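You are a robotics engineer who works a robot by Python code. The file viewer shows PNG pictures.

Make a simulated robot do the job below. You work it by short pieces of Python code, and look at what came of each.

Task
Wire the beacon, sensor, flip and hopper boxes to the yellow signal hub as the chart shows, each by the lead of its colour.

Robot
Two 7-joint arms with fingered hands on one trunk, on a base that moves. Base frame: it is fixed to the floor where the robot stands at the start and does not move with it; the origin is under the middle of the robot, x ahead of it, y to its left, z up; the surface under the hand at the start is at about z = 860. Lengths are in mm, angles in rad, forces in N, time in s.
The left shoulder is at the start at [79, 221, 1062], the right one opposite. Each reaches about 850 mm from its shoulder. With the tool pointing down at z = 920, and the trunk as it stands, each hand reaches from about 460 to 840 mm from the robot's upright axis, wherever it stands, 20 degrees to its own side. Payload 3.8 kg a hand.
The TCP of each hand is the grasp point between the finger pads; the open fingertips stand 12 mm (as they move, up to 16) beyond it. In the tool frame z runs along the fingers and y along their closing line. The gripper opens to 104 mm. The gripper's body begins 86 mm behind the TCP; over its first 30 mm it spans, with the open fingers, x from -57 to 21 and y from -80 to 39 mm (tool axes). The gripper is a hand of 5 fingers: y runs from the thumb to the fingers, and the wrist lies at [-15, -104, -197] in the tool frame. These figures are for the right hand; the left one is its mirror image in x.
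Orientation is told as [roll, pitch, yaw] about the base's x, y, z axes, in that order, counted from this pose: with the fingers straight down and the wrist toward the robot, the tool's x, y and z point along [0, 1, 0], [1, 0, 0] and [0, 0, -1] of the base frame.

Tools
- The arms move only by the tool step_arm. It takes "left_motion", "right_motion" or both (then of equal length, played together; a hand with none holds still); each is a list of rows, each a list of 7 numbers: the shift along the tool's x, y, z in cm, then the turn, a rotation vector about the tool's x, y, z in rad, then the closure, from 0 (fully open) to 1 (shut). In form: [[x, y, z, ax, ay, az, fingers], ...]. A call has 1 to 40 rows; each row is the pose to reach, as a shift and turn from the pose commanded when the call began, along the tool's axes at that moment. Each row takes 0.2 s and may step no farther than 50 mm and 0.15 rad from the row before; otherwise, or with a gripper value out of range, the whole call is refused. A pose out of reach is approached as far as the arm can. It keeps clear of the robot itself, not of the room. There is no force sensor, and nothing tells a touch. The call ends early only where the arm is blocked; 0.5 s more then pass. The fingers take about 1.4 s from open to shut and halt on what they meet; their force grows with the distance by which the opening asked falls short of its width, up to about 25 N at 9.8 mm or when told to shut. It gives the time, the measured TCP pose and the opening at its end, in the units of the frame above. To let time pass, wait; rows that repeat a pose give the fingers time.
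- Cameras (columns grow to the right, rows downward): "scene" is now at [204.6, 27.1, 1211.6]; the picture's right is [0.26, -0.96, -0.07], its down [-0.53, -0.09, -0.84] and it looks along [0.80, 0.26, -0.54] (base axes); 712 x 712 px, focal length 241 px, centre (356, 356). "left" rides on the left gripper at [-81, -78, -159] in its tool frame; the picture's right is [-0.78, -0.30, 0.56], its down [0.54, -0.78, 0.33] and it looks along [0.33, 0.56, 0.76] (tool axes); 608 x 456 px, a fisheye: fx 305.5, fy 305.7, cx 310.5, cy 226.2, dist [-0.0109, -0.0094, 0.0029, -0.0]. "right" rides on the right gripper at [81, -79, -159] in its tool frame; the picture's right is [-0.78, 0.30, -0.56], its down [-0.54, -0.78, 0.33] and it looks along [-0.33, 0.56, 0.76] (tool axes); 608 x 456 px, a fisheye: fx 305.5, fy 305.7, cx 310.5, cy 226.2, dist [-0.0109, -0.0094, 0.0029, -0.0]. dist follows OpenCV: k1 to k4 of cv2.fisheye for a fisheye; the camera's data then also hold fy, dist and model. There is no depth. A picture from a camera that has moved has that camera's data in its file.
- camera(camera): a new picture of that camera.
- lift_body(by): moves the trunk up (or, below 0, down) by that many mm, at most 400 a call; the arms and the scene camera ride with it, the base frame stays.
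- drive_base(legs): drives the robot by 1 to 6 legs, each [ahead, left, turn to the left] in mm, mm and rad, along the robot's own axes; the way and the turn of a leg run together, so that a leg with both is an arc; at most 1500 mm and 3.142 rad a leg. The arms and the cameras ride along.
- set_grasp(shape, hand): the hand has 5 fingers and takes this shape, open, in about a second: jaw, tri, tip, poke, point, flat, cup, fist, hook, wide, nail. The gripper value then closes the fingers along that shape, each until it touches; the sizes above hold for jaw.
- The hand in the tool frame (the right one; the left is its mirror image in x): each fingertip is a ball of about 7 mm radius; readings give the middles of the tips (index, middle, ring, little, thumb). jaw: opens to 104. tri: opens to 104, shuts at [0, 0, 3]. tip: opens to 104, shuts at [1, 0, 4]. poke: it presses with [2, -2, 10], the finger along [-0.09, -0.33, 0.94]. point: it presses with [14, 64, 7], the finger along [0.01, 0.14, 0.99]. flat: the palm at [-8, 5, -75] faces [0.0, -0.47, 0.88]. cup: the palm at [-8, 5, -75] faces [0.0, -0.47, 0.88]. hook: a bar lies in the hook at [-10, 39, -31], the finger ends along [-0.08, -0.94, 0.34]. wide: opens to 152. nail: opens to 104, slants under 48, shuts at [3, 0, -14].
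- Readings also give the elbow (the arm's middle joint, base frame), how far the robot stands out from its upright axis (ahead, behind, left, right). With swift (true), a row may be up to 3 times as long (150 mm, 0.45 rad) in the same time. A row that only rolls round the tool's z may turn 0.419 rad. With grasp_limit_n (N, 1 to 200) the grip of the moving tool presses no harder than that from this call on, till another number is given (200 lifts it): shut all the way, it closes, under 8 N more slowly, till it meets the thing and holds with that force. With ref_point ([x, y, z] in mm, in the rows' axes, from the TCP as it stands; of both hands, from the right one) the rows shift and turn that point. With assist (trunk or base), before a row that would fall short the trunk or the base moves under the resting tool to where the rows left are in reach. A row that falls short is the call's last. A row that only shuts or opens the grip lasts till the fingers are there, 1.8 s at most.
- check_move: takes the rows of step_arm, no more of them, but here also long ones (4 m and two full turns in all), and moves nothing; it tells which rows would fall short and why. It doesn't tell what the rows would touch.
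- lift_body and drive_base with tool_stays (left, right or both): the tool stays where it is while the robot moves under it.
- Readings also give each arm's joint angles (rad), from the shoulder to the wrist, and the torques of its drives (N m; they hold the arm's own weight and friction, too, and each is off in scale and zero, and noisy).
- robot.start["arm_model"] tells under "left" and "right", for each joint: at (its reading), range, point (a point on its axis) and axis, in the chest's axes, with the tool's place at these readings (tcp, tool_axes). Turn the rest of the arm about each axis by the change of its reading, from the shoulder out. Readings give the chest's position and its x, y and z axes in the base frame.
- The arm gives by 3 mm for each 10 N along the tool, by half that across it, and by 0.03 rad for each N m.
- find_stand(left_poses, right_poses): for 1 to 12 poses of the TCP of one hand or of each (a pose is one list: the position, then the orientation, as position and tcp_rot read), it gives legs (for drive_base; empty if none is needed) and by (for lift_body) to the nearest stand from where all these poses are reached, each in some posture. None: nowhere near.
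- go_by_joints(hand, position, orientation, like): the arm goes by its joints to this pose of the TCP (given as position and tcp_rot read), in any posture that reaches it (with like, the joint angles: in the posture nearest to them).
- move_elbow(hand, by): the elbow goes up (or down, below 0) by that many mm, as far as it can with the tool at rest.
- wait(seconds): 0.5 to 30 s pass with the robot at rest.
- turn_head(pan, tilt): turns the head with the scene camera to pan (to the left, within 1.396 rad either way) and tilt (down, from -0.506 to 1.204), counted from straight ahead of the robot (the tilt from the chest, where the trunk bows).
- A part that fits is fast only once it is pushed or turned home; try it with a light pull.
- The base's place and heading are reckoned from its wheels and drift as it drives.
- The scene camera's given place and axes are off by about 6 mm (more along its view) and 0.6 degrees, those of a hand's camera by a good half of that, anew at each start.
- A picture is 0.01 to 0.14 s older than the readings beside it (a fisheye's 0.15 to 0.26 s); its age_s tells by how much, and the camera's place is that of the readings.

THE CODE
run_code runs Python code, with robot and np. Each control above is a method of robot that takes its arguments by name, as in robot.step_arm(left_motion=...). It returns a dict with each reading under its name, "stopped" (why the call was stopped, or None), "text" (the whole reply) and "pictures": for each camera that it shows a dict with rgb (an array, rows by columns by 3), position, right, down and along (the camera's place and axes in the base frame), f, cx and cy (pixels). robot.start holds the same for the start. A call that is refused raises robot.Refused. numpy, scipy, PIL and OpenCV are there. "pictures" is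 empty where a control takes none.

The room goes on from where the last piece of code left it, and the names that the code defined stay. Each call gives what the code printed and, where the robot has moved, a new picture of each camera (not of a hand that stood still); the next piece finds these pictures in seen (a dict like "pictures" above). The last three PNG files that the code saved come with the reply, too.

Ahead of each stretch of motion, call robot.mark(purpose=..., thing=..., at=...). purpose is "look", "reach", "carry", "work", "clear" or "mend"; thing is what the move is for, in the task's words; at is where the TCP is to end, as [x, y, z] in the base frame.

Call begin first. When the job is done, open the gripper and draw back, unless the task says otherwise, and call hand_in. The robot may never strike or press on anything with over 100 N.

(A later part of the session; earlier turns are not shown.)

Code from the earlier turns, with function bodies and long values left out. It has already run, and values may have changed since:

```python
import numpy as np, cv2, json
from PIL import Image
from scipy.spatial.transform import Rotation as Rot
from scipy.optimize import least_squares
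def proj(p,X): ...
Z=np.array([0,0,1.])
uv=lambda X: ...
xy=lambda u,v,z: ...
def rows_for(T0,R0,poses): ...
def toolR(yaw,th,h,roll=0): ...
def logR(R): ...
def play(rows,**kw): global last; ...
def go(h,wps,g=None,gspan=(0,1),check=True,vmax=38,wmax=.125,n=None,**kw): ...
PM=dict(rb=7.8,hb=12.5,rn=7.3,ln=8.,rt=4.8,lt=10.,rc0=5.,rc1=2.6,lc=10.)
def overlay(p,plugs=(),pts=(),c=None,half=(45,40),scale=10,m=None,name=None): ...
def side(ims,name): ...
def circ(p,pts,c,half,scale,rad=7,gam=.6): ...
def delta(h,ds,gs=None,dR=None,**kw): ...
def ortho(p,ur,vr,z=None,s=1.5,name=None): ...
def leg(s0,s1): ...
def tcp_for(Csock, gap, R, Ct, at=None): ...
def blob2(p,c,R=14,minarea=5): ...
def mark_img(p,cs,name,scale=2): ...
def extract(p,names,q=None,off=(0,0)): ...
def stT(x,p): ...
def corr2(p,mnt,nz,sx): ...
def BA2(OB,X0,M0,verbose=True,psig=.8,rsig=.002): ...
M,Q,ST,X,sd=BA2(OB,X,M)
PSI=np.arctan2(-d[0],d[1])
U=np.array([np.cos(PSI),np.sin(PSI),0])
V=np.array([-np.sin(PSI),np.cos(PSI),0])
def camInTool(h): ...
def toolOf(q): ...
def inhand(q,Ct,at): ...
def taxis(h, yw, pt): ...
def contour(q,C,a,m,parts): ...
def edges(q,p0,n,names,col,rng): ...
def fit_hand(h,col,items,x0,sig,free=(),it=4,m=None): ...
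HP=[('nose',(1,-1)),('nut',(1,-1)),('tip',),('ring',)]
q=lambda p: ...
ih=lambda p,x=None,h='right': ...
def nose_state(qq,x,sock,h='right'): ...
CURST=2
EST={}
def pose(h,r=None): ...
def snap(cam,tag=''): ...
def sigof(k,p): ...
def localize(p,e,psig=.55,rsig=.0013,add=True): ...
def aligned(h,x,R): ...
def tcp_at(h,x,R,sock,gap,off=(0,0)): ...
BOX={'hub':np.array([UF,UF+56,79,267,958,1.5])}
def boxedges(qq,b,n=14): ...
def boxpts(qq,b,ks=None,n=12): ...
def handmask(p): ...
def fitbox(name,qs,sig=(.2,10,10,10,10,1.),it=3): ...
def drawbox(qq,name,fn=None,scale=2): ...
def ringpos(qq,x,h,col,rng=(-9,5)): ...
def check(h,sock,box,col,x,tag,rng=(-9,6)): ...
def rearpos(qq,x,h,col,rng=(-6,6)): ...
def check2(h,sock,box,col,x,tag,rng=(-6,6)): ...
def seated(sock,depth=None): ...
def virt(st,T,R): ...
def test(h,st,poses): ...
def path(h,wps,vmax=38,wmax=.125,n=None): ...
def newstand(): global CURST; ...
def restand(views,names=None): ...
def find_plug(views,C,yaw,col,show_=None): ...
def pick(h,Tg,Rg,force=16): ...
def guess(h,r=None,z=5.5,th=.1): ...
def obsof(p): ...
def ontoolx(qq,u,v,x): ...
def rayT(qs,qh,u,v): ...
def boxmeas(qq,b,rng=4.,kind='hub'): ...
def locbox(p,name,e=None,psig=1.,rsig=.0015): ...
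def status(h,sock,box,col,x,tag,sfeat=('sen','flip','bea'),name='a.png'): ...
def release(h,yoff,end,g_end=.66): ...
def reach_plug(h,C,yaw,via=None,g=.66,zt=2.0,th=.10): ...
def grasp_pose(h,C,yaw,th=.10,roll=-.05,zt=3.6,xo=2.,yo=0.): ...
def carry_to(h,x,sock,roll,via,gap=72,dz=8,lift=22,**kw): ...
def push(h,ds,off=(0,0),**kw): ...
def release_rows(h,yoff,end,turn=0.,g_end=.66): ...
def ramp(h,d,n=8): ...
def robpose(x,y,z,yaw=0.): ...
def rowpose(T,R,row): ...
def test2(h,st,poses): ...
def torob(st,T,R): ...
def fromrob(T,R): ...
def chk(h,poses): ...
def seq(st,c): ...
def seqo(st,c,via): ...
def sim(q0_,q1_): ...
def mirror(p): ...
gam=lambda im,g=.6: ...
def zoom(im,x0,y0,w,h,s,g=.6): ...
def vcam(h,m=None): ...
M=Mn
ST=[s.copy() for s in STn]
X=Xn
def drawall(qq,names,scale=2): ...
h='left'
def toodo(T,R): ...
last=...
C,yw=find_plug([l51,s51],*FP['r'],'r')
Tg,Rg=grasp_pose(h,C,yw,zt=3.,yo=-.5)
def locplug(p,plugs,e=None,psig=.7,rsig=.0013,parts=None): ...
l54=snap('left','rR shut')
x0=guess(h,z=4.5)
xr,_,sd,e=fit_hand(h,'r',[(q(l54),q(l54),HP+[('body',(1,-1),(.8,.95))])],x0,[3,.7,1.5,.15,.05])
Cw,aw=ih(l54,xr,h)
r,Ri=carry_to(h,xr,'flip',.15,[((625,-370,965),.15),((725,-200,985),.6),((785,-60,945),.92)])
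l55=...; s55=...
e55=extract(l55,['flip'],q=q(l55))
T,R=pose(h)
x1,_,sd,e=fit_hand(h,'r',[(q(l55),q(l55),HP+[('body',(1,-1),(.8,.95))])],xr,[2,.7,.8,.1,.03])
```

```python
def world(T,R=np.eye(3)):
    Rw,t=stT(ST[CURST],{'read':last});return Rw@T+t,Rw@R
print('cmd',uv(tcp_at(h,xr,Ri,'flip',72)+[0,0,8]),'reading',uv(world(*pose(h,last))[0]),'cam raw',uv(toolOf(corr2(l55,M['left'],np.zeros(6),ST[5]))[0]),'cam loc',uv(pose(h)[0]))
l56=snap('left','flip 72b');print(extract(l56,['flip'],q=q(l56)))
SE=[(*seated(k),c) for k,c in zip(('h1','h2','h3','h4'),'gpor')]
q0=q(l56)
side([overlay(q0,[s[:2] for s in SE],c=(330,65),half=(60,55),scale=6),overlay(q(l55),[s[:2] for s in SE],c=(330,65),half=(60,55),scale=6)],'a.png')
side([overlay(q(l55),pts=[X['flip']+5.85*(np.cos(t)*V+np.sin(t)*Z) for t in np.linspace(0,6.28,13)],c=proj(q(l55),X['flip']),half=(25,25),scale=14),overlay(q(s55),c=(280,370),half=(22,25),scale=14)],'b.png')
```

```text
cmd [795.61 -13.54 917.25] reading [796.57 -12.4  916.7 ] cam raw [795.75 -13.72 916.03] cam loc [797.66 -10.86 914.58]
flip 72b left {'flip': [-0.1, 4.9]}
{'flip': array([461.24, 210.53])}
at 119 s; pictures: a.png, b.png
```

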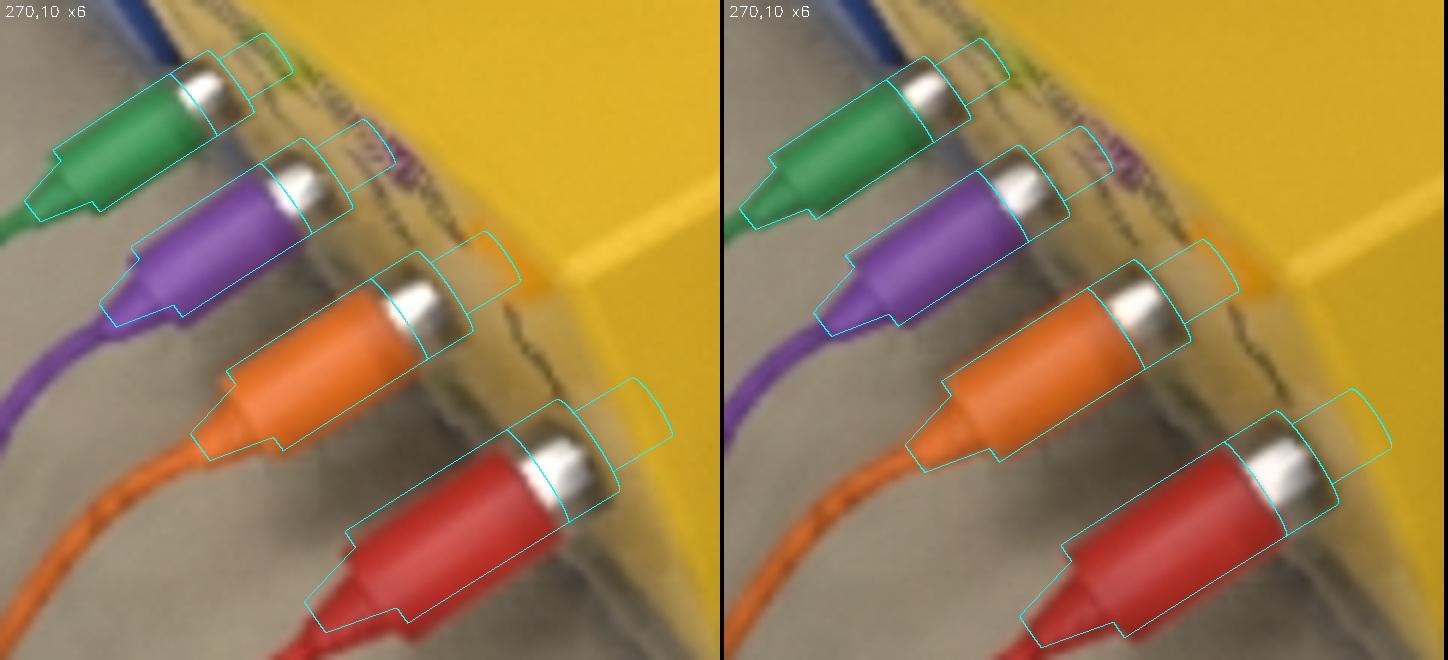

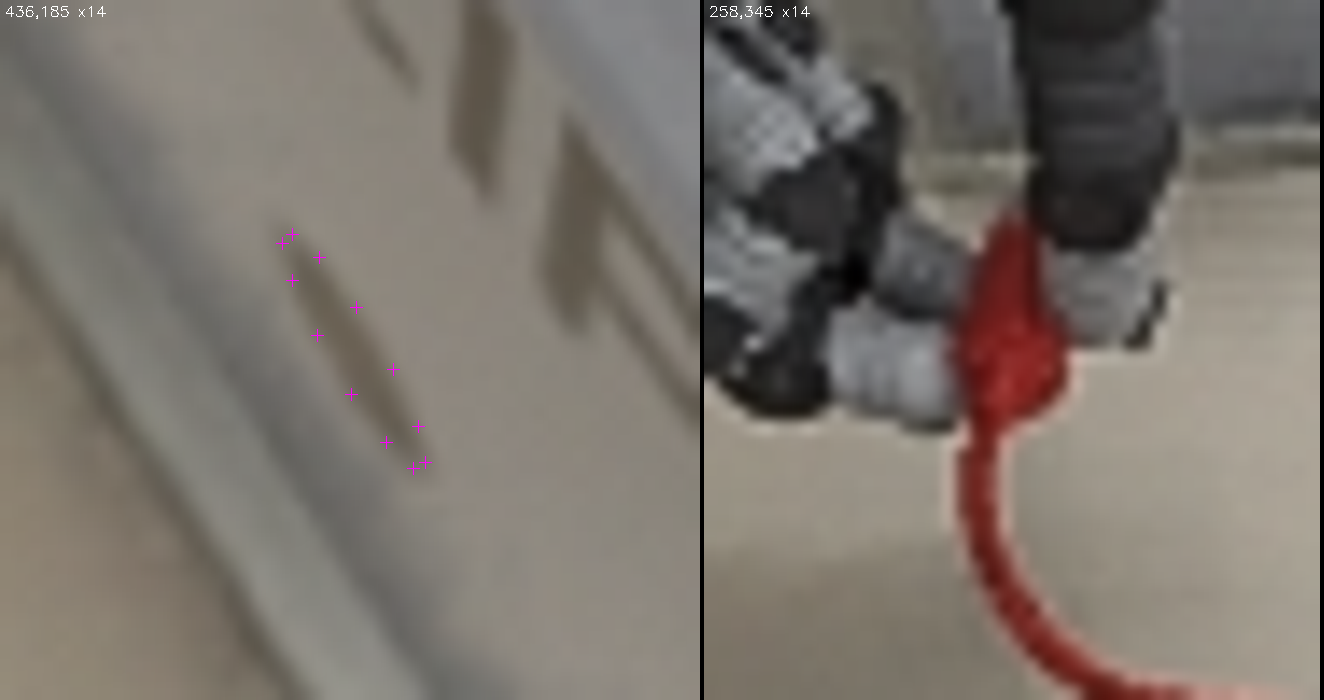

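```python
def locall(p,boxes,e=None,plugs=(),psig=2.,rsig=.004,skip=(),parts=[('ring',),('body',(1,-1),(.1,.9))],x0=None):
    x=np.zeros(6) if x0 is None else x0;e=e or {};ks_=list(e);Xa=np.array([X[k] for k in ks_]).reshape(-1,3);c=np.array([e[k] for k in ks_]).reshape(-1,2)
    cq=lambda x:corr2(p,M[p['cam']],x,ST[p['st']])
    for k in range(5):
        ms=[list(boxmeas(cq(x),BOX[nm],[7,4,2.5,2,2][k],nm)) for nm in boxes]
        for nm,m in zip(boxes,ms):
            for j,kk in enumerate(m[2]):
                if (nm,kk) in skip: m[1][12*j:12*j+12]=0
        E=[]
        for C_,a_,col in plugs:
            p0,n,nm=contour(cq(x),C_,a_,PM,parts);E.append(edges(cq(x),p0,n,nm,col,[4,3,2,1.8,1.8][k]))
        def f(x,raw=False):
            qq=cq(x);r=[x[:3]/psig,x[3:]/rsig,((proj(qq,Xa)-c)/.3).ravel()]
            for nm,(Ee,w,ks) in zip(boxes,ms): p0,nn,_=boxpts(qq,BOX[nm],ks);r.append(((p0-Ee)*nn).sum(1)*w/.7)
            for (C_,a_,col),(e_,w) in zip(plugs,E):
                p0,n,nm=contour(qq,C_,a_,PM,parts);r.append(((p0-e_)*n).sum(1)*w/1.)
            return r if raw else np.concatenate(r)
        s=least_squares(f,x,x_scale=[1,1,1,.003,.003,.003],loss='cauchy',f_scale=1.5);x=s.x
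    Q[id(p)]=cq(x);r=f(x,True);sd=np.sqrt(np.diag(np.linalg.inv(s.jac.T@s.jac)))
    print('locall',uv(x[:3]),uv(x[3:])*57.3,'sd',sd[:3],sd[3:]*57.3,'pts',r[2]*.3)
    for nm,m,rr in zip(boxes,ms,r[3:]): print('  ',nm,{kk:(int(w.sum()),round(float(np.median(z[w>0]))*.7,1)) for kk,w,z in zip(m[2],m[1].reshape(-1,12),rr.reshape(-1,12)) if w.sum()})
    if p['cam']!='scene' and p['read'] is last: EST[p['cam']]=(last,)+toolOf(q(p))
    return x
locall(l55,['hub','flip','hop'],e55,SE)
nose_state(q(l55),x1,'flip',h);nose_state(q(l55),xr,'flip',h)
locall(s55,['hub','sen','hop','bea'],extract(s55,['bea','sen','hop'],q=q(s55)),SE[:3])
T,R=pose(h);tw=T+np.array(last['left_fingertips'])@R.T
side([overlay(q(s55),[ih(l55,x1,h)],c=(280,368),half=(20,16),scale=18),circ(q(s55),tw[[0,1,4]],(280,368),(20,16),18)],'a.png')
```

```text
locall [ 1.89  2.64 -1.46] [ 0.1   0.03 -0.09] sd [0.48 0.41 0.33] [0.12 0.16 0.06] pts [ 0.14 -0.27]
   hub {'bt': (1, -0.2), 'fl': (5, 0.2), 'br': (11, -0.3)}
   flip {'bt': (8, -0.3), 'lt': (11, -0.1), 'fl': (10, -0.3), 'br': (4, -0.0)}
   hop {'bl': (3, -0.8)}
nose-socket (u,v,z) [-69.72   3.32   6.06] axis [1.0, 0.017, 0.007]
nose-socket (u,v,z) [-69.95   2.8    5.41] axis [1.0, -0.002, -0.001]
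flip 72 scene {'bea': [-0.0, -0.1], 'sen': [-0.1, 0.1], 'hop': [0.1, 0.1]}
locall [0.22 0.47 0.88] [-0.11  0.01 -0.  ] sd [1.21 0.6  1.37] [0.08 0.14 0.08] pts [ 0.01  0.07  0.11  0.03 -0.08  0.23]
   hub {'bt': (12, -0.0), 'lt': (12, -0.2), 'fl': (2, 0.3), 'br': (1, 0.2)}
   sen {'bt': (7, -0.0), 'lt': (11, -0.0), 'fl': (12, 0.1), 'br': (12, -0.1)}
   hop {'bt': (12, -0.0), 'rt': (12, 0.1), 'lt': (12, 0.2), 'fr': (12, 0.0), 'fl': (12, 0.0)}
   bea {'bt': (9, 0.1), 'lt': (7, -0.0), 'fl': (12, -0.1), 'br': (4, 0.3)}
at 119 s; pictures: a.png
```

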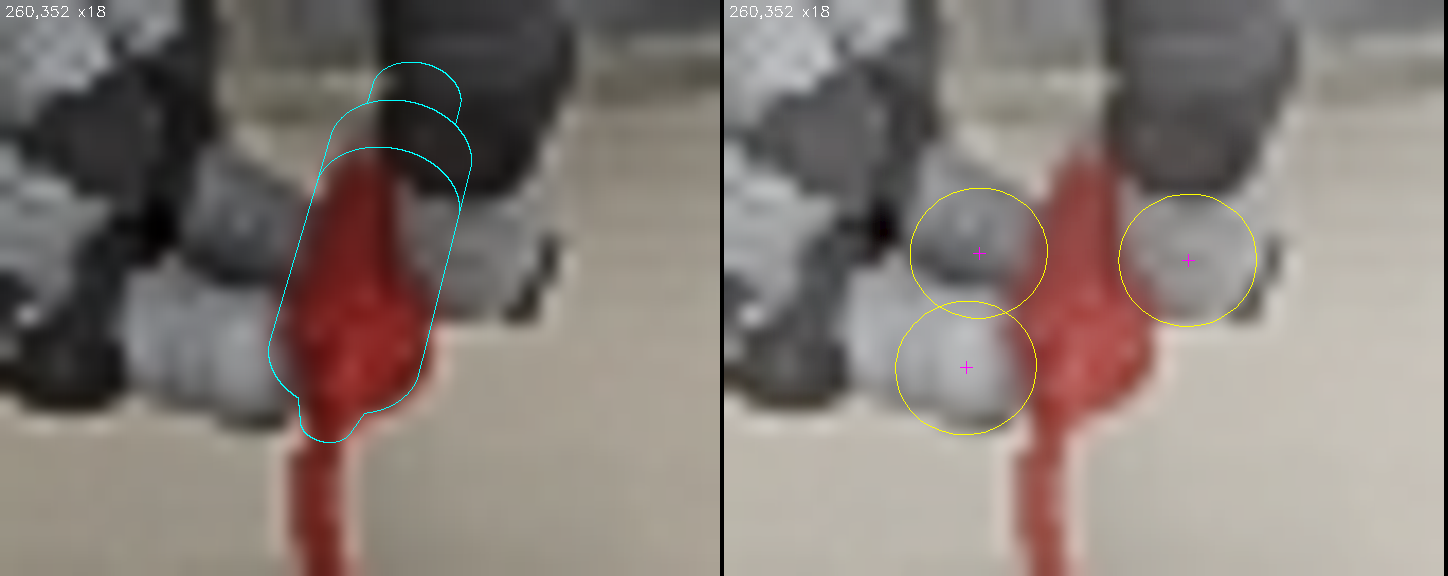

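```python
xr2,_,sd,e=fit_hand(h,'r',[(q(l55),q(l55),HP+[('body',(1,-1),(.8,.95))])],np.r_[x1[:2],4.1,0,.09],[2,.7,.3,.1,.01]);print(xr2,sd,e)
Ri=aligned(h,xr2,toolR(PSI+np.pi/2,.10,'left',.15))
go(h,[(tcp_at(h,xr2,Ri,'flip',38,(.2,.4)),Ri),(tcp_at(h,xr2,Ri,'flip',5,(.2,.4)),Ri)],vmax=22)
l57=snap('left','flip 5');s57=snap('scene','flip 5')
locall(l57,['hub','flip','hop'],None,SE,psig=1.5,rsig=.002);nose_state(q(l57),xr2,'flip',h)
locall(s57,['hub','sen','hop','bea'],extract(s57,['bea','sen','hop'],q=q(s57)),SE[:3])
side([overlay(q(l57),[ih(l57,xr2,h)],half=(50,40),scale=7),overlay(q(s57),[ih(l57,xr2,h)],pts=[X['flip']],half=(18,18),scale=16)],'a.png')
```

```text
[-1.36 -3.39  3.96  0.02  0.08] [0.17 0.22 0.32 0.01 0.01] 0.8767272675274128
t 120.9 stopped None left [805.7, 311.3, 909.2] [-0.092, 0.158, 1.934] w 7.2 tips [[-8.9, 10.2, 3.5], [7.7, 8.9, 4.6], [-0.3, -15.0, 2.9]] q [2.374, 0.67, -2.169, 1.532, 1.665, -1.731, 2.557] elbow [515.3, 386.2, 1171.7]
locall [1.71 0.05 0.49] [-0.03 -0.02 -0.01] sd [0.23 0.21 0.22] [0.07 0.09 0.03] pts []
   hub {'ft': (11, 0.3), 'bt': (7, 0.2), 'lt': (4, -0.4), 'fr': (10, 0.6), 'br': (10, 0.2)}
   flip {'ft': (1, -0.0), 'bt': (12, 0.0), 'lt': (12, -0.3), 'fr': (5, -0.2), 'br': (10, -0.4)}
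   hop {'ft': (1, 0.4), 'bt': (2, 0.8), 'fl': (12, -0.2), 'bl': (12, -0.2)}
nose-socket (u,v,z) [-5.21 -2.2   1.8 ] axis [1.0, -0.002, 0.005]
flip 5 scene {'bea': [-0.1, -0.2], 'sen': [-0.1, -0.1], 'hop': [0.0, 0.4]}
locall [0.21 0.24 0.97] [-0.12  0.    0.03] sd [1.21 0.6  1.38] [0.08 0.14 0.08] pts [ 0.02  0.01  0.08  0.01 -0.01  0.02]
   hub {'bt': (12, -0.1), 'lt': (12, -0.1), 'br': (2, 0.2)}
   sen {'bt': (8, -0.0), 'lt': (11, 0.0), 'fl': (12, 0.2), 'br': (12, -0.2)}
   hop {'bt': (12, -0.1), 'rt': (12, 0.1), 'lt': (12, 0.1), 'fr': (12, -0.0), 'fl': (12, 0.1)}
   bea {'bt': (9, -0.1), 'lt': (4, -0.0), 'fl': (12, -0.2), 'br': (3, 0.1)}
at 121 s; pictures: scene, left, a.png
```

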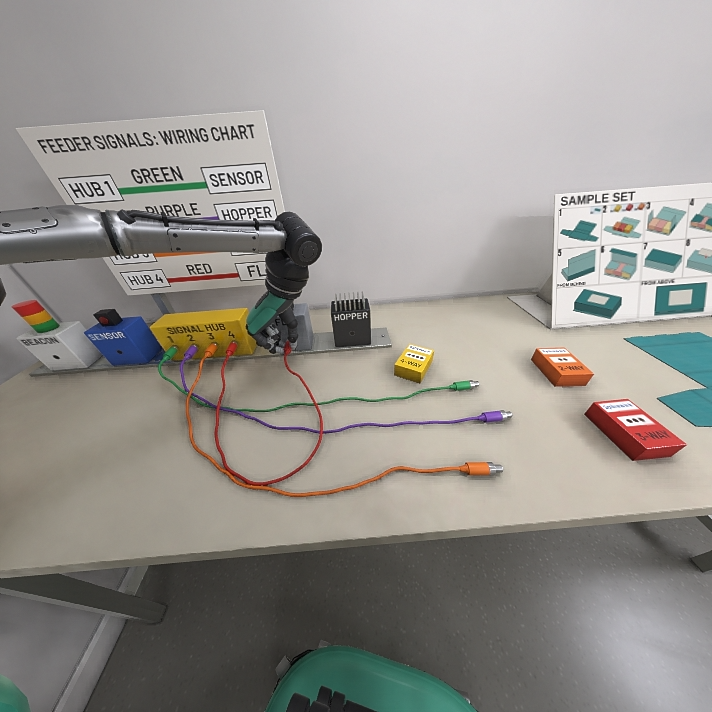

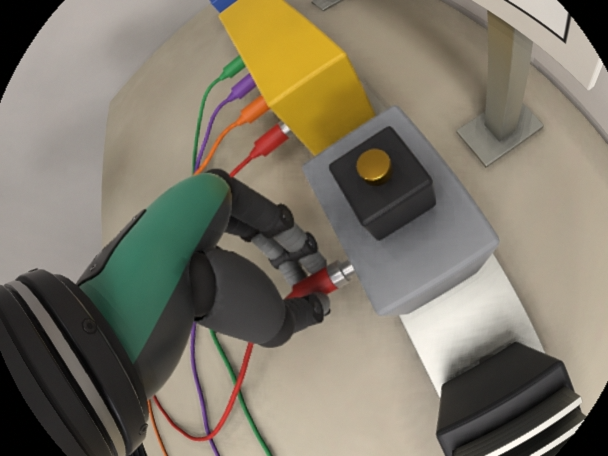

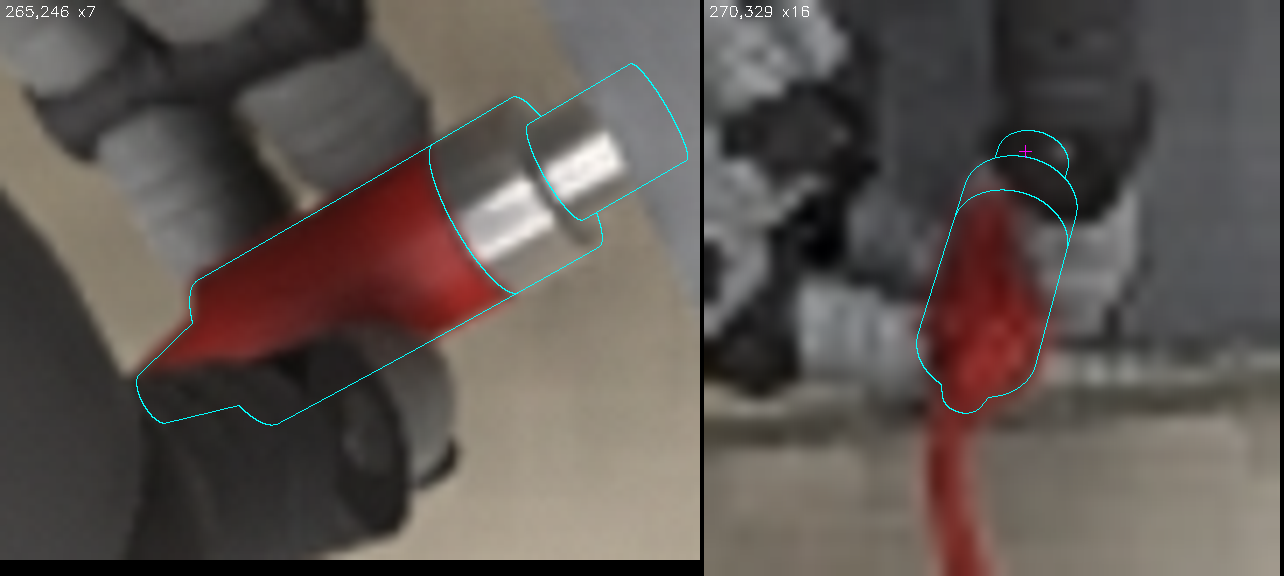

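```python
robot.mark(purpose='work',thing='red lead plug into the flip box socket',at=[float(a) for a in toodo(X['flip']-23*U,np.eye(3))[0]])
delta(h,[xy(1.5,2.0,-1.2),xy(2.7,2.3,-1.4),xy(2.8,2.3,-1.4)])
l58=snap('left','flip 2');s58=snap('scene','flip 2')
locall(l58,['hub','flip','hop'],None,SE,psig=1.5,rsig=.002);nose_state(q(l58),xr2,'flip',h)
locall(s58,['hub','sen','hop','bea'],extract(s58,['bea','sen','hop'],q=q(s58)),SE[:3])
side([overlay(q(l58),[ih(l58,xr2,h)],half=(50,40),scale=7),overlay(q(s58),[ih(l58,xr2,h)],pts=[X['flip']],half=(18,18),scale=16)],'a.png');print(last['left_joint torques'])
```

```text
t 121.7 stopped None left [807.1, 313.4, 909.9] [-0.094, 0.159, 1.934] w 7.2 tips [[-8.9, 10.2, 3.5], [7.7, 8.9, 4.6], [-0.3, -15.0, 2.9]] q [2.37, 0.675, -2.171, 1.529, 1.66, -1.728, 2.552] elbow [516.5, 387.7, 1172.1]
locall [ 1.95  0.4  -0.43] [ 0.09 -0.04 -0.02] sd [0.23 0.22 0.23] [0.08 0.08 0.03] pts []
   hub {'ft': (11, 0.4), 'bt': (7, 0.3), 'lt': (4, -0.2), 'fr': (10, 0.5), 'br': (10, 0.2)}
   flip {'ft': (1, 0.3), 'bt': (12, -0.0), 'lt': (12, -0.4), 'fr': (6, -0.2), 'br': (12, -0.3)}
   hop {'ft': (1, 0.3), 'bt': (2, 0.6), 'fl': (12, -0.2), 'bl': (12, -0.2)}
nose-socket (u,v,z) [-3.22  0.21  0.74] axis [1.0, -0.002, 0.004]
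flip 2 scene {'bea': [-0.3, -0.2], 'sen': [-0.2, -0.1], 'hop': [-0.1, 0.3]}
locall [0.39 0.13 0.89] [-0.11  0.01  0.03] sd [1.21 0.59 1.36] [0.08 0.14 0.08] pts [0.02 0.02 0.08 0.01 0.01 0.03]
   hub {'bt': (12, -0.1), 'lt': (12, -0.2), 'fl': (1, -0.3), 'br': (2, 0.7)}
   sen {'bt': (8, 0.0), 'lt': (11, 0.0), 'fl': (12, 0.1), 'br': (12, -0.3)}
   hop {'bt': (12, -0.1), 'rt': (12, 0.1), 'lt': (12, -0.0), 'fr': (12, 0.0), 'fl': (12, 0.1)}
   bea {'bt': (9, -0.1), 'lt': (4, 0.1), 'fl': (12, -0.2), 'br': (3, 0.1)}
[15.86, -3.47, 6.52, -2.46, -0.5, -0.31, 0.02]
at 122 s; pictures: scene, left, a.png
```

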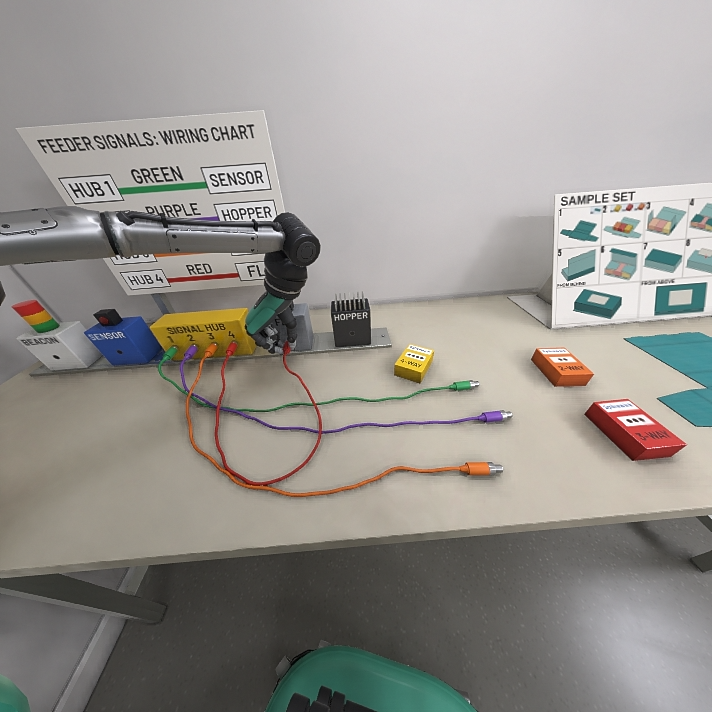

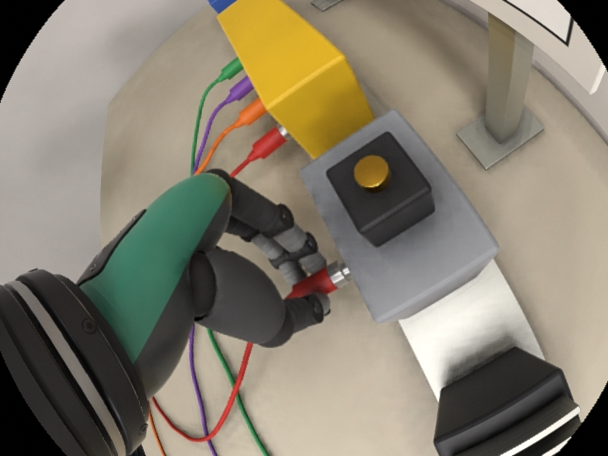

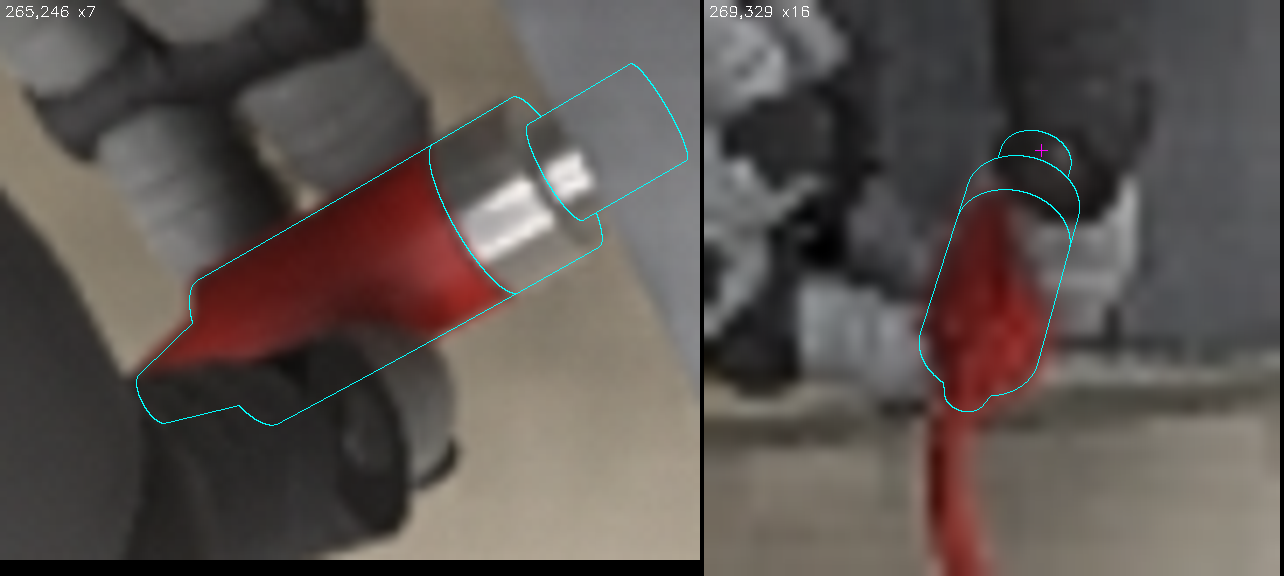

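```python
def status2(sock,col,x,tag,boxes,sboxes,sfeat,SEl,SEs,name='a.png'):
    p=snap(h,tag);locall(p,boxes,None,SEl,psig=1.8,rsig=.004);s=snap('scene',tag);locall(s,sboxes,extract(s,list(sfeat),q=q(s)),SEs,psig=1.,rsig=.002)
    a_=taxis(h,x[3],x[4]);d1=rearpos(q(p),x,h,col,(-7,4));d2=ringpos(q(p),x,h,col,(d1-2,d1+2));xn=x.copy();xn[:3]+=d1*a_
    print('slide in hand: rear',round(d1,2),'ring',round(d2,2));nose_state(q(p),xn,sock,h);print('tool-socket',uv(toolOf(q(p))[0]-X[sock]),'torques',last[h+'_joint torques'])
    side([overlay(q(p),[ih(p,xn,h)],c=proj(q(p),ih(p,xn,h)[0]),half=(42,34),scale=8),overlay(q(p),[seated(sock)],c=proj(q(p),ih(p,xn,h)[0]),half=(30,34),scale=8),overlay(q(s),[seated(sock)],half=(12,19),scale=14)],name)
    return p,s,xn
print('rear0',rearpos(q(l58),xr2,h,'r'),'ring0',ringpos(q(l58),xr2,h,'r',(-3,3)))
push(h,(2.5,5.5,8,9),(0.1,-.1))
FL=(['hub','flip','hop'],['hub','sen','hop','bea'],['bea','sen','hop'],SE[3:],SE[:3])
l59,s59,xn=status2('flip','r',xr2,'flip in',*FL)
```

```text
rear0 0.15000000000013003 ring0 -0.15000000000002078
every row is in reach
t 122.8 stopped None left [814.2, 318.5, 909.0] [-0.092, 0.158, 1.934] w 7.1 tips [[-7.6, 8.9, 3.8], [7.7, 8.9, 4.6], [-0.7, -15.1, 2.4]] q [2.354, 0.66, -2.168, 1.485, 1.656, -1.724, 2.525] elbow [517.8, 385.1, 1168.4]
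locall [ 2.2   2.43 -0.28] [ 0.07  0.04 -0.  ] sd [0.32 0.26 0.26] [0.09 0.12 0.03] pts []
   hub {'ft': (11, 0.2), 'bt': (8, 0.4), 'lt': (6, -0.3), 'fr': (10, 0.5), 'br': (10, 0.2)}
   flip {'bt': (5, -0.1), 'lt': (12, -0.4), 'fr': (5, -0.1), 'br': (11, -0.4)}
   hop {'bt': (2, 0.5), 'fl': (12, -0.2), 'bl': (12, -0.2)}
flip in scene {'bea': [-0.2, -0.2], 'sen': [-0.1, -0.0], 'hop': [-0.0, 0.4]}
locall [0.13 0.12 0.57] [-0.1  -0.02  0.03] sd [0.75 0.44 0.84] [0.05 0.08 0.05] pts [ 0.03  0.05 -0.01 -0.01 -0.01 -0.04]
   hub {'bt': (12, -0.1), 'lt': (12, -0.2), 'fl': (2, 0.5), 'br': (2, 0.6)}
   sen {'bt': (8, 0.0), 'lt': (10, 0.1), 'fl': (12, 0.2), 'br': (12, -0.2)}
   hop {'bt': (12, 0.1), 'rt': (12, 0.1), 'lt': (12, -0.0), 'fr': (12, 0.0), 'fl': (12, 0.0)}
   bea {'bt': (8, -0.0), 'lt': (4, 0.1), 'fl': (12, -0.2), 'br': (4, 0.1)}
slide in hand: rear -0.6 ring -1.25
nose-socket (u,v,z) [3.45 1.36 0.12] axis [1.0, -0.002, 0.001]
tool-socket [-29.37   5.4    3.33] torques [17.41, -3.0, 6.65, -3.05, -1.03, 0.04, 0.2]
at 123 s; pictures: scene, left, a.png
```

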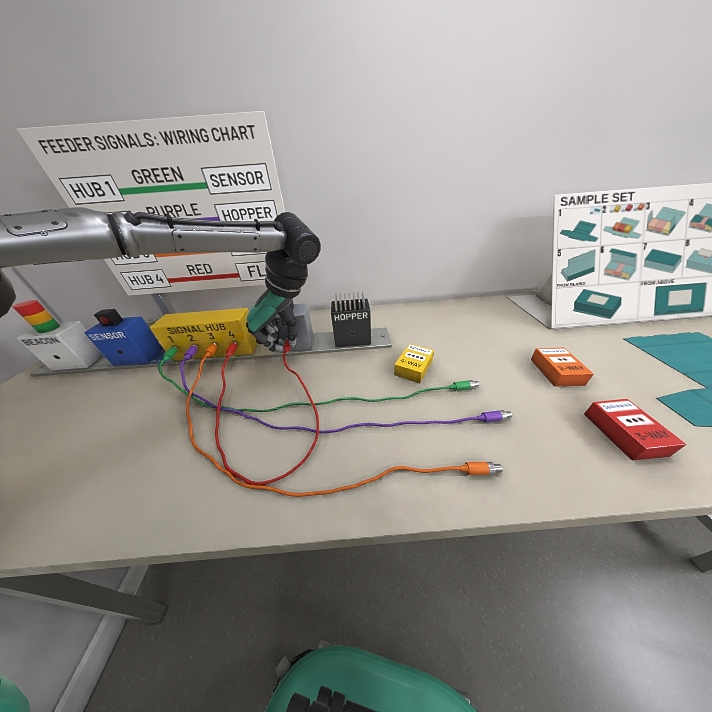

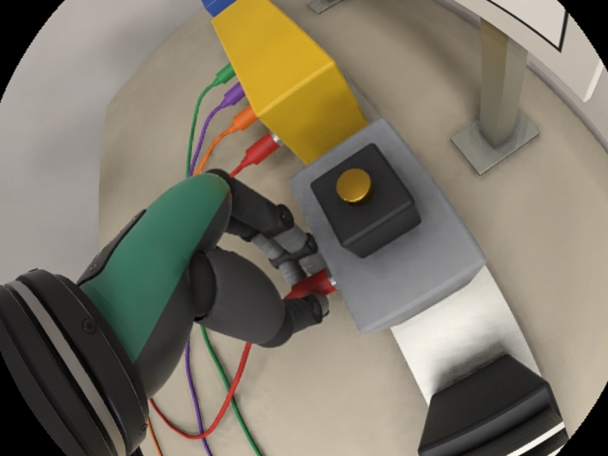

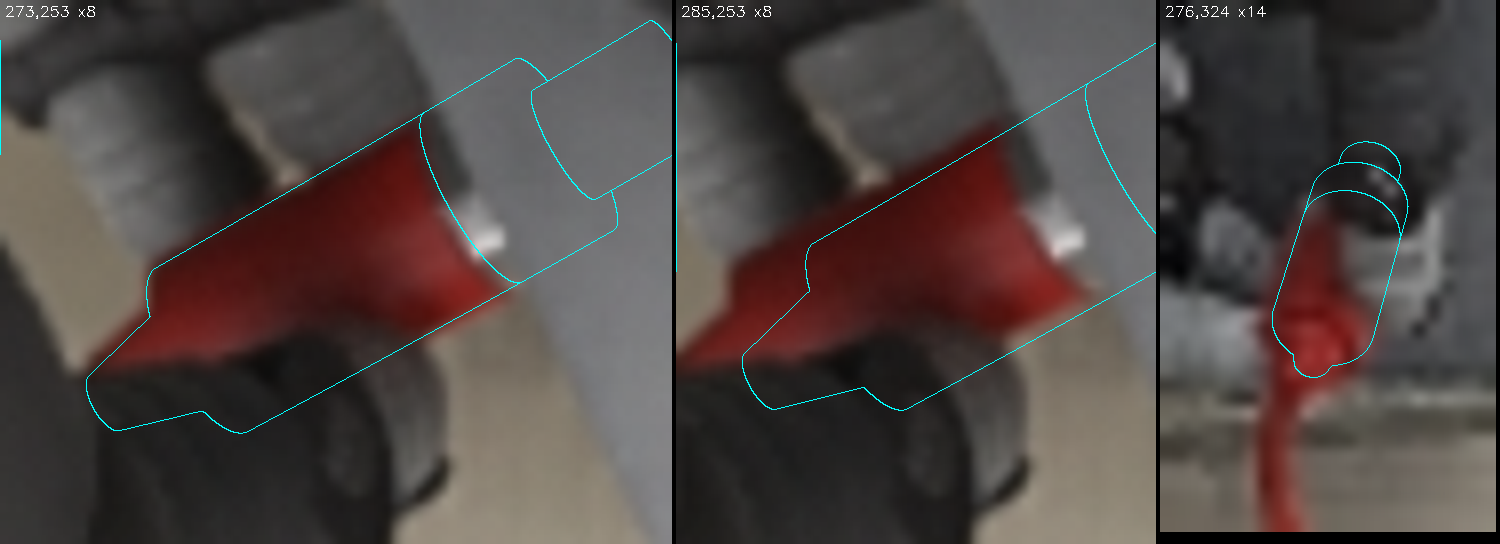

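```python
push(h,(3,6,9,11.5,13.3,14),(-.8,.1),grasp_limit_n=20)
l60,s60,xn=status2('flip','r',xr2,'flip home',*FL)
```

```text
every row is in reach
t 124.3 stopped None left [822.9, 321.4, 909.1] [-0.083, 0.157, 1.937] w 7.0 tips [[-9.1, 9.5, 2.6], [9.0, 9.0, 3.3], [1.9, -15.9, 2.5]] q [2.334, 0.637, -2.162, 1.424, 1.656, -1.724, 2.489] elbow [523.9, 378.2, 1168.5]
locall [ 3.32  0.57 -0.89] [ 0.07 -0.01  0.05] sd [0.29 0.23 0.27] [0.08 0.11 0.03] pts []
   hub {'ft': (11, 0.2), 'bt': (9, 0.4), 'lt': (8, -0.2), 'fr': (10, 0.4), 'br': (10, 0.3)}
   flip {'bt': (8, -0.1), 'lt': (10, -0.2), 'fr': (4, 0.2), 'br': (12, -0.6)}
   hop {'bt': (3, 0.3), 'fl': (11, -0.3), 'bl': (12, -0.1)}
flip home scene {'bea': [-0.4, -0.2], 'sen': [-0.3, -0.0], 'hop': [-0.0, 0.3]}
locall [0.19 0.22 0.44] [-0.1  -0.02  0.02] sd [0.75 0.44 0.81] [0.05 0.08 0.05] pts [ 0.07  0.03  0.12 -0.   -0.02  0.01]
   hub {'bt': (12, -0.1), 'lt': (12, -0.1), 'fl': (2, 0.4), 'br': (2, 0.4)}
   sen {'bt': (8, -0.0), 'lt': (10, -0.0), 'fl': (12, 0.1), 'br': (12, -0.3)}
   hop {'bt': (12, -0.0), 'rt': (12, 0.1), 'lt': (12, -0.0), 'fr': (12, 0.0), 'fl': (12, -0.0)}
   bea {'bt': (9, -0.1), 'lt': (4, -0.1), 'fl': (12, -0.2), 'br': (4, 0.1)}
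slide in hand: rear -2.5 ring -4.5
nose-socket (u,v,z) [11.02  1.33  0.01] axis [1.0, -0.0, -0.005]
tool-socket [-19.88   5.32   3.41] torques [18.72, -2.46, 7.05, -5.97, -3.02, 1.87, 0.52]
at 124 s; pictures: scene, left, a.png
```

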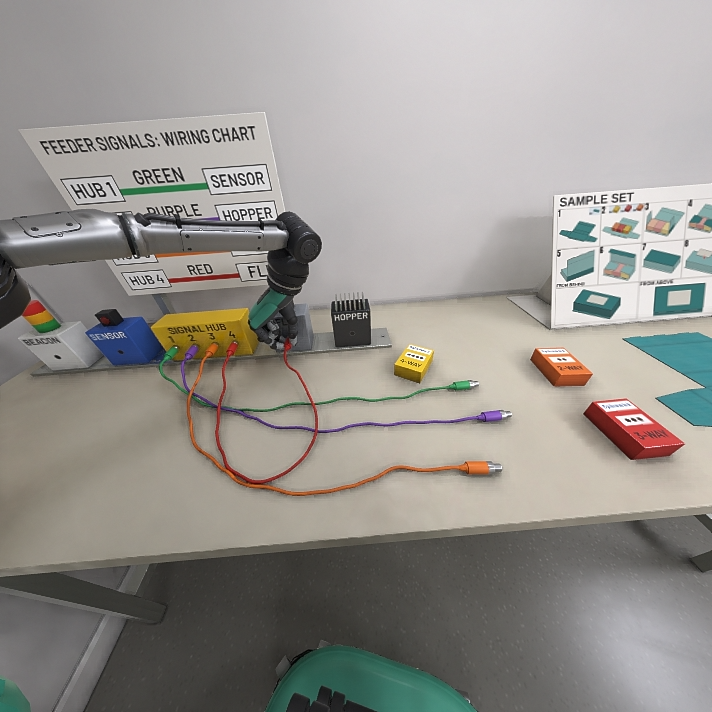

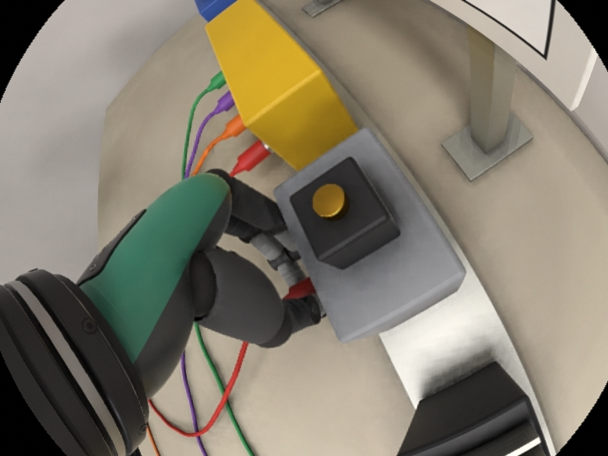

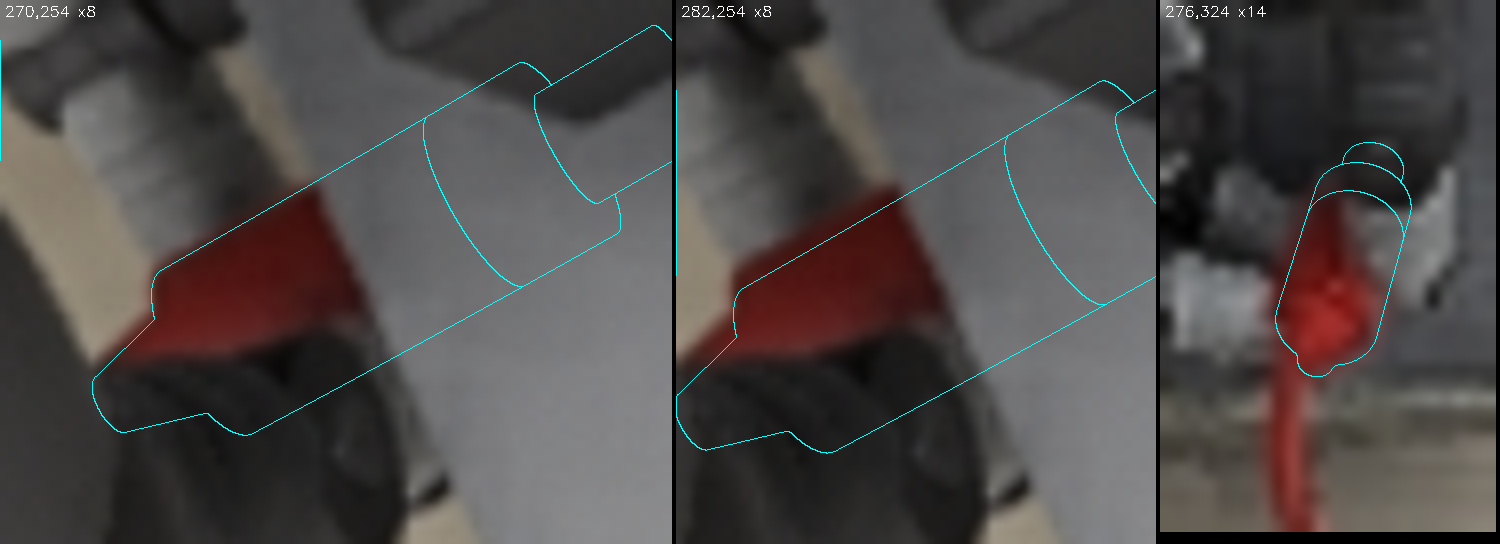

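```python
robot.mark(purpose='work',thing='red lead plug in the flip box, light pull check',at=[float(a) for a in toodo(X['flip']-28*U,np.eye(3))[0]])
delta(h,[xy(d,-.4,0) for d in(-3.5,-7,-9.8,-11.6,-12)],grasp_limit_n=4)
l61,s61,xn=status2('flip','r',xr2,'flip pull',*FL)
```

```text
t 125.7 stopped None left [820.3, 318.6, 909.1] [-0.093, 0.159, 1.933] w 7.5 tips [[-9.4, 9.9, 4.0], [8.3, 9.2, 3.7], [-1.8, -15.6, 3.4]] q [2.344, 0.653, -2.157, 1.466, 1.649, -1.726, 2.519] elbow [520.9, 382.7, 1166.7]
locall [ 2.09  1.41 -0.68] [-0.04  0.04 -0.1 ] sd [0.33 0.25 0.27] [0.09 0.12 0.03] pts []
   hub {'ft': (11, 0.2), 'bt': (8, 0.4), 'lt': (7, -0.3), 'fr': (10, 0.4), 'br': (10, 0.3)}
   flip {'bt': (1, -1.3), 'lt': (12, -0.4), 'fr': (4, -0.0), 'br': (12, -0.4)}
   hop {'bt': (3, 0.6), 'fl': (12, -0.3), 'bl': (12, -0.2)}
flip pull scene {'bea': [-0.3, -0.2], 'sen': [-0.2, -0.0], 'hop': [-0.1, 0.3]}
locall [0.13 0.04 0.47] [-0.09 -0.03  0.03] sd [0.76 0.43 0.82] [0.05 0.08 0.05] pts [0.09 0.06 0.05 0.01 0.01 0.01]
   hub {'bt': (12, -0.1), 'lt': (12, -0.1), 'fl': (1, -0.3), 'br': (3, 0.3)}
   sen {'bt': (8, -0.0), 'lt': (11, -0.0), 'fl': (12, 0.2), 'br': (12, -0.2)}
   hop {'bt': (12, -0.0), 'rt': (12, 0.1), 'lt': (12, 0.1), 'fr': (12, 0.0), 'fl': (12, 0.0)}
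   bea {'bt': (9, -0.1), 'lt': (4, 0.1), 'fl': (12, -0.2), 'br': (3, 0.1)}
slide in hand: rear 1.55 ring 0.8
nose-socket (u,v,z) [11.4  -0.66  0.24] axis [1.0, -0.002, 0.004]
tool-socket [-23.58   3.42   3.36] torques [15.84, -2.52, 5.94, -1.38, 0.15, -0.74, -0.06]
at 126 s; pictures: scene, left, a.png
```

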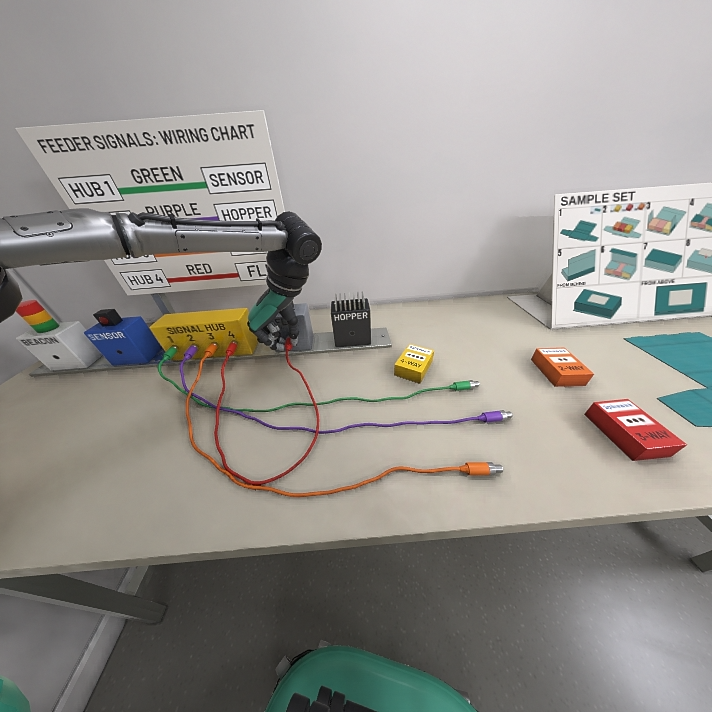

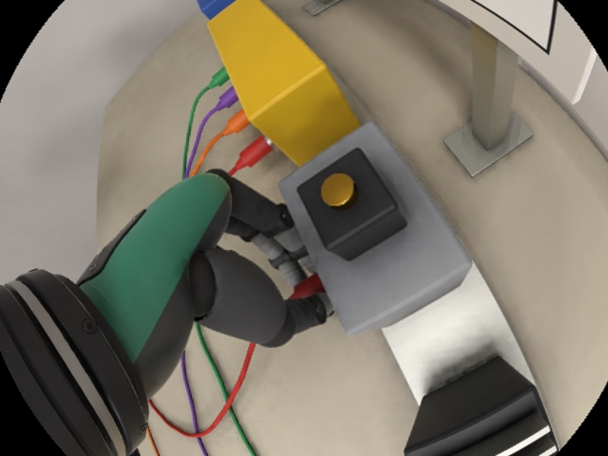

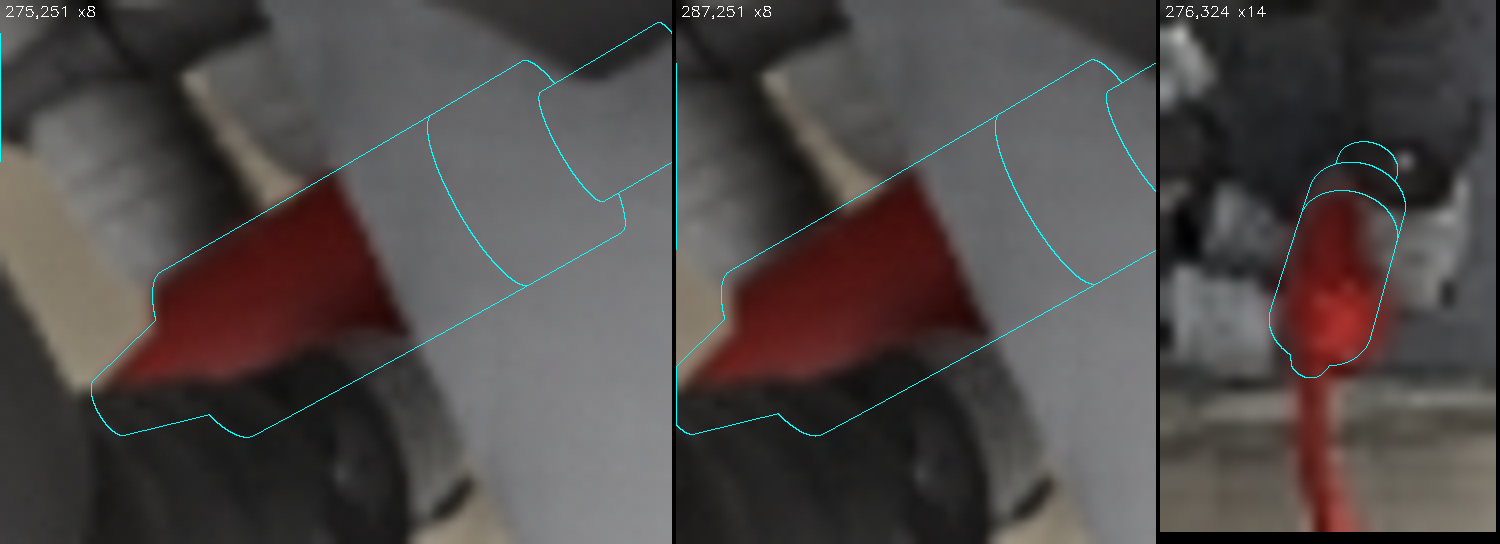

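```python
def release2(h,yoff,end,turn=0.,g_end=.66):
    T,R=pose(h);up=-R[:,2]*.5+Z*.5;sh=R[:,1]*yoff;e=xy(*end)
    ds=[sh*.7+1.2*U,sh+1.5*U,sh+.5*U+5*up,sh-4*U+18*up,sh-14*U+34*up,sh+.55*(e-e[2]*Z)+(.5*e[2]+21)*Z,sh+.9*(e-e[2]*Z)+(.9*e[2]+5)*Z,sh+e]
    ts=[0,0,0,0,.08,.45,.85,1];gs=[.82,.74,.70,.67,g_end,g_end,g_end,g_end]
    return rows_for(T,R,[(T+d,Rot.from_euler('z',t*turn).as_matrix()@R,g) for d,t,g in zip(ds,ts,gs)])
T,R=pose(h);robot.mark(purpose='clear',thing='red lead plug in the flip box',at=[float(a) for a in toodo(T+xy(-66,-18,58),R)[0]])
rows=release2(h,-3.2,(-66,-15,58),-.2);print(robot.check_move(left_motion=rows)['text'][:100]);play({h:rows})
l62=snap('left','flip left');s62=snap('scene','flip left');v62=snap('right','flip left')
locall(l62,['hub','flip','hop'],None,SE,psig=1.8,rsig=.004);locall(s62,['hub','sen','hop','bea'],extract(s62,['bea','sen','hop'],q=q(s62)),SE[:3],psig=1.,rsig=.002)
side([overlay(q(l62),[seated('flip')],half=(42,34),scale=8),overlay(q(s62),[seated('flip')],half=(12,19),scale=14)],'a.png')
ortho(q(s62),(490,960),(-480,560),s=1.4,name='b.png');
```

```text
every row is in reach
left fingertips at the last pose, as now bent (base frame): [[771.0, 286.0, 96
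t 127.8 stopped None left [764.7, 276.2, 968.5] [-0.086, 0.157, 1.737] w 34.6 tips [[-8.6, 25.5, 4.6], [8.3, 24.6, 4.6], [-0.4, -25.3, 3.0]] q [2.508, 0.75, -2.091, 1.752, 1.684, -1.815, 2.484] elbow [482.3, 398.2, 1196.9]
locall [ 2.59 -0.3   0.02] [-0.    0.01 -0.1 ] sd [0.59 0.34 0.32] [0.08 0.15 0.03] pts []
   hub {'bt': (12, -0.1), 'lt': (12, -0.1), 'fl': (10, 0.2), 'br': (11, -0.1)}
   flip {'bt': (10, 0.5), 'lt': (11, -0.2), 'fl': (9, -0.1), 'br': (11, -0.5)}
   hop {'bt': (4, 0.1), 'fr': (10, -0.1), 'bl': (12, -0.3)}
flip left scene {'bea': [-0.2, -0.1], 'sen': [-0.2, -0.0], 'hop': [-0.1, 0.5]}
locall [0.18 0.08 0.49] [-0.1  -0.04  0.04] sd [0.77 0.44 0.83] [0.05 0.09 0.05] pts [-0.01 -0.08  0.1  -0.02  0.07 -0.11]
   hub {'bt': (9, -0.1), 'lt': (12, -0.1), 'fl': (2, 0.2)}
   sen {'bt': (8, -0.0), 'lt': (11, 0.0), 'fl': (12, 0.1), 'br': (12, -0.2)}
   hop {'bt': (12, 0.0), 'rt': (12, 0.1), 'lt': (12, 0.0), 'fr': (12, -0.0), 'fl': (12, 0.1)}
   bea {'bt': (8, 0.0), 'lt': (6, -0.2), 'fl': (12, -0.2), 'br': (3, -0.1)}
at 128 s; pictures: scene, left, a.png, b.png
```

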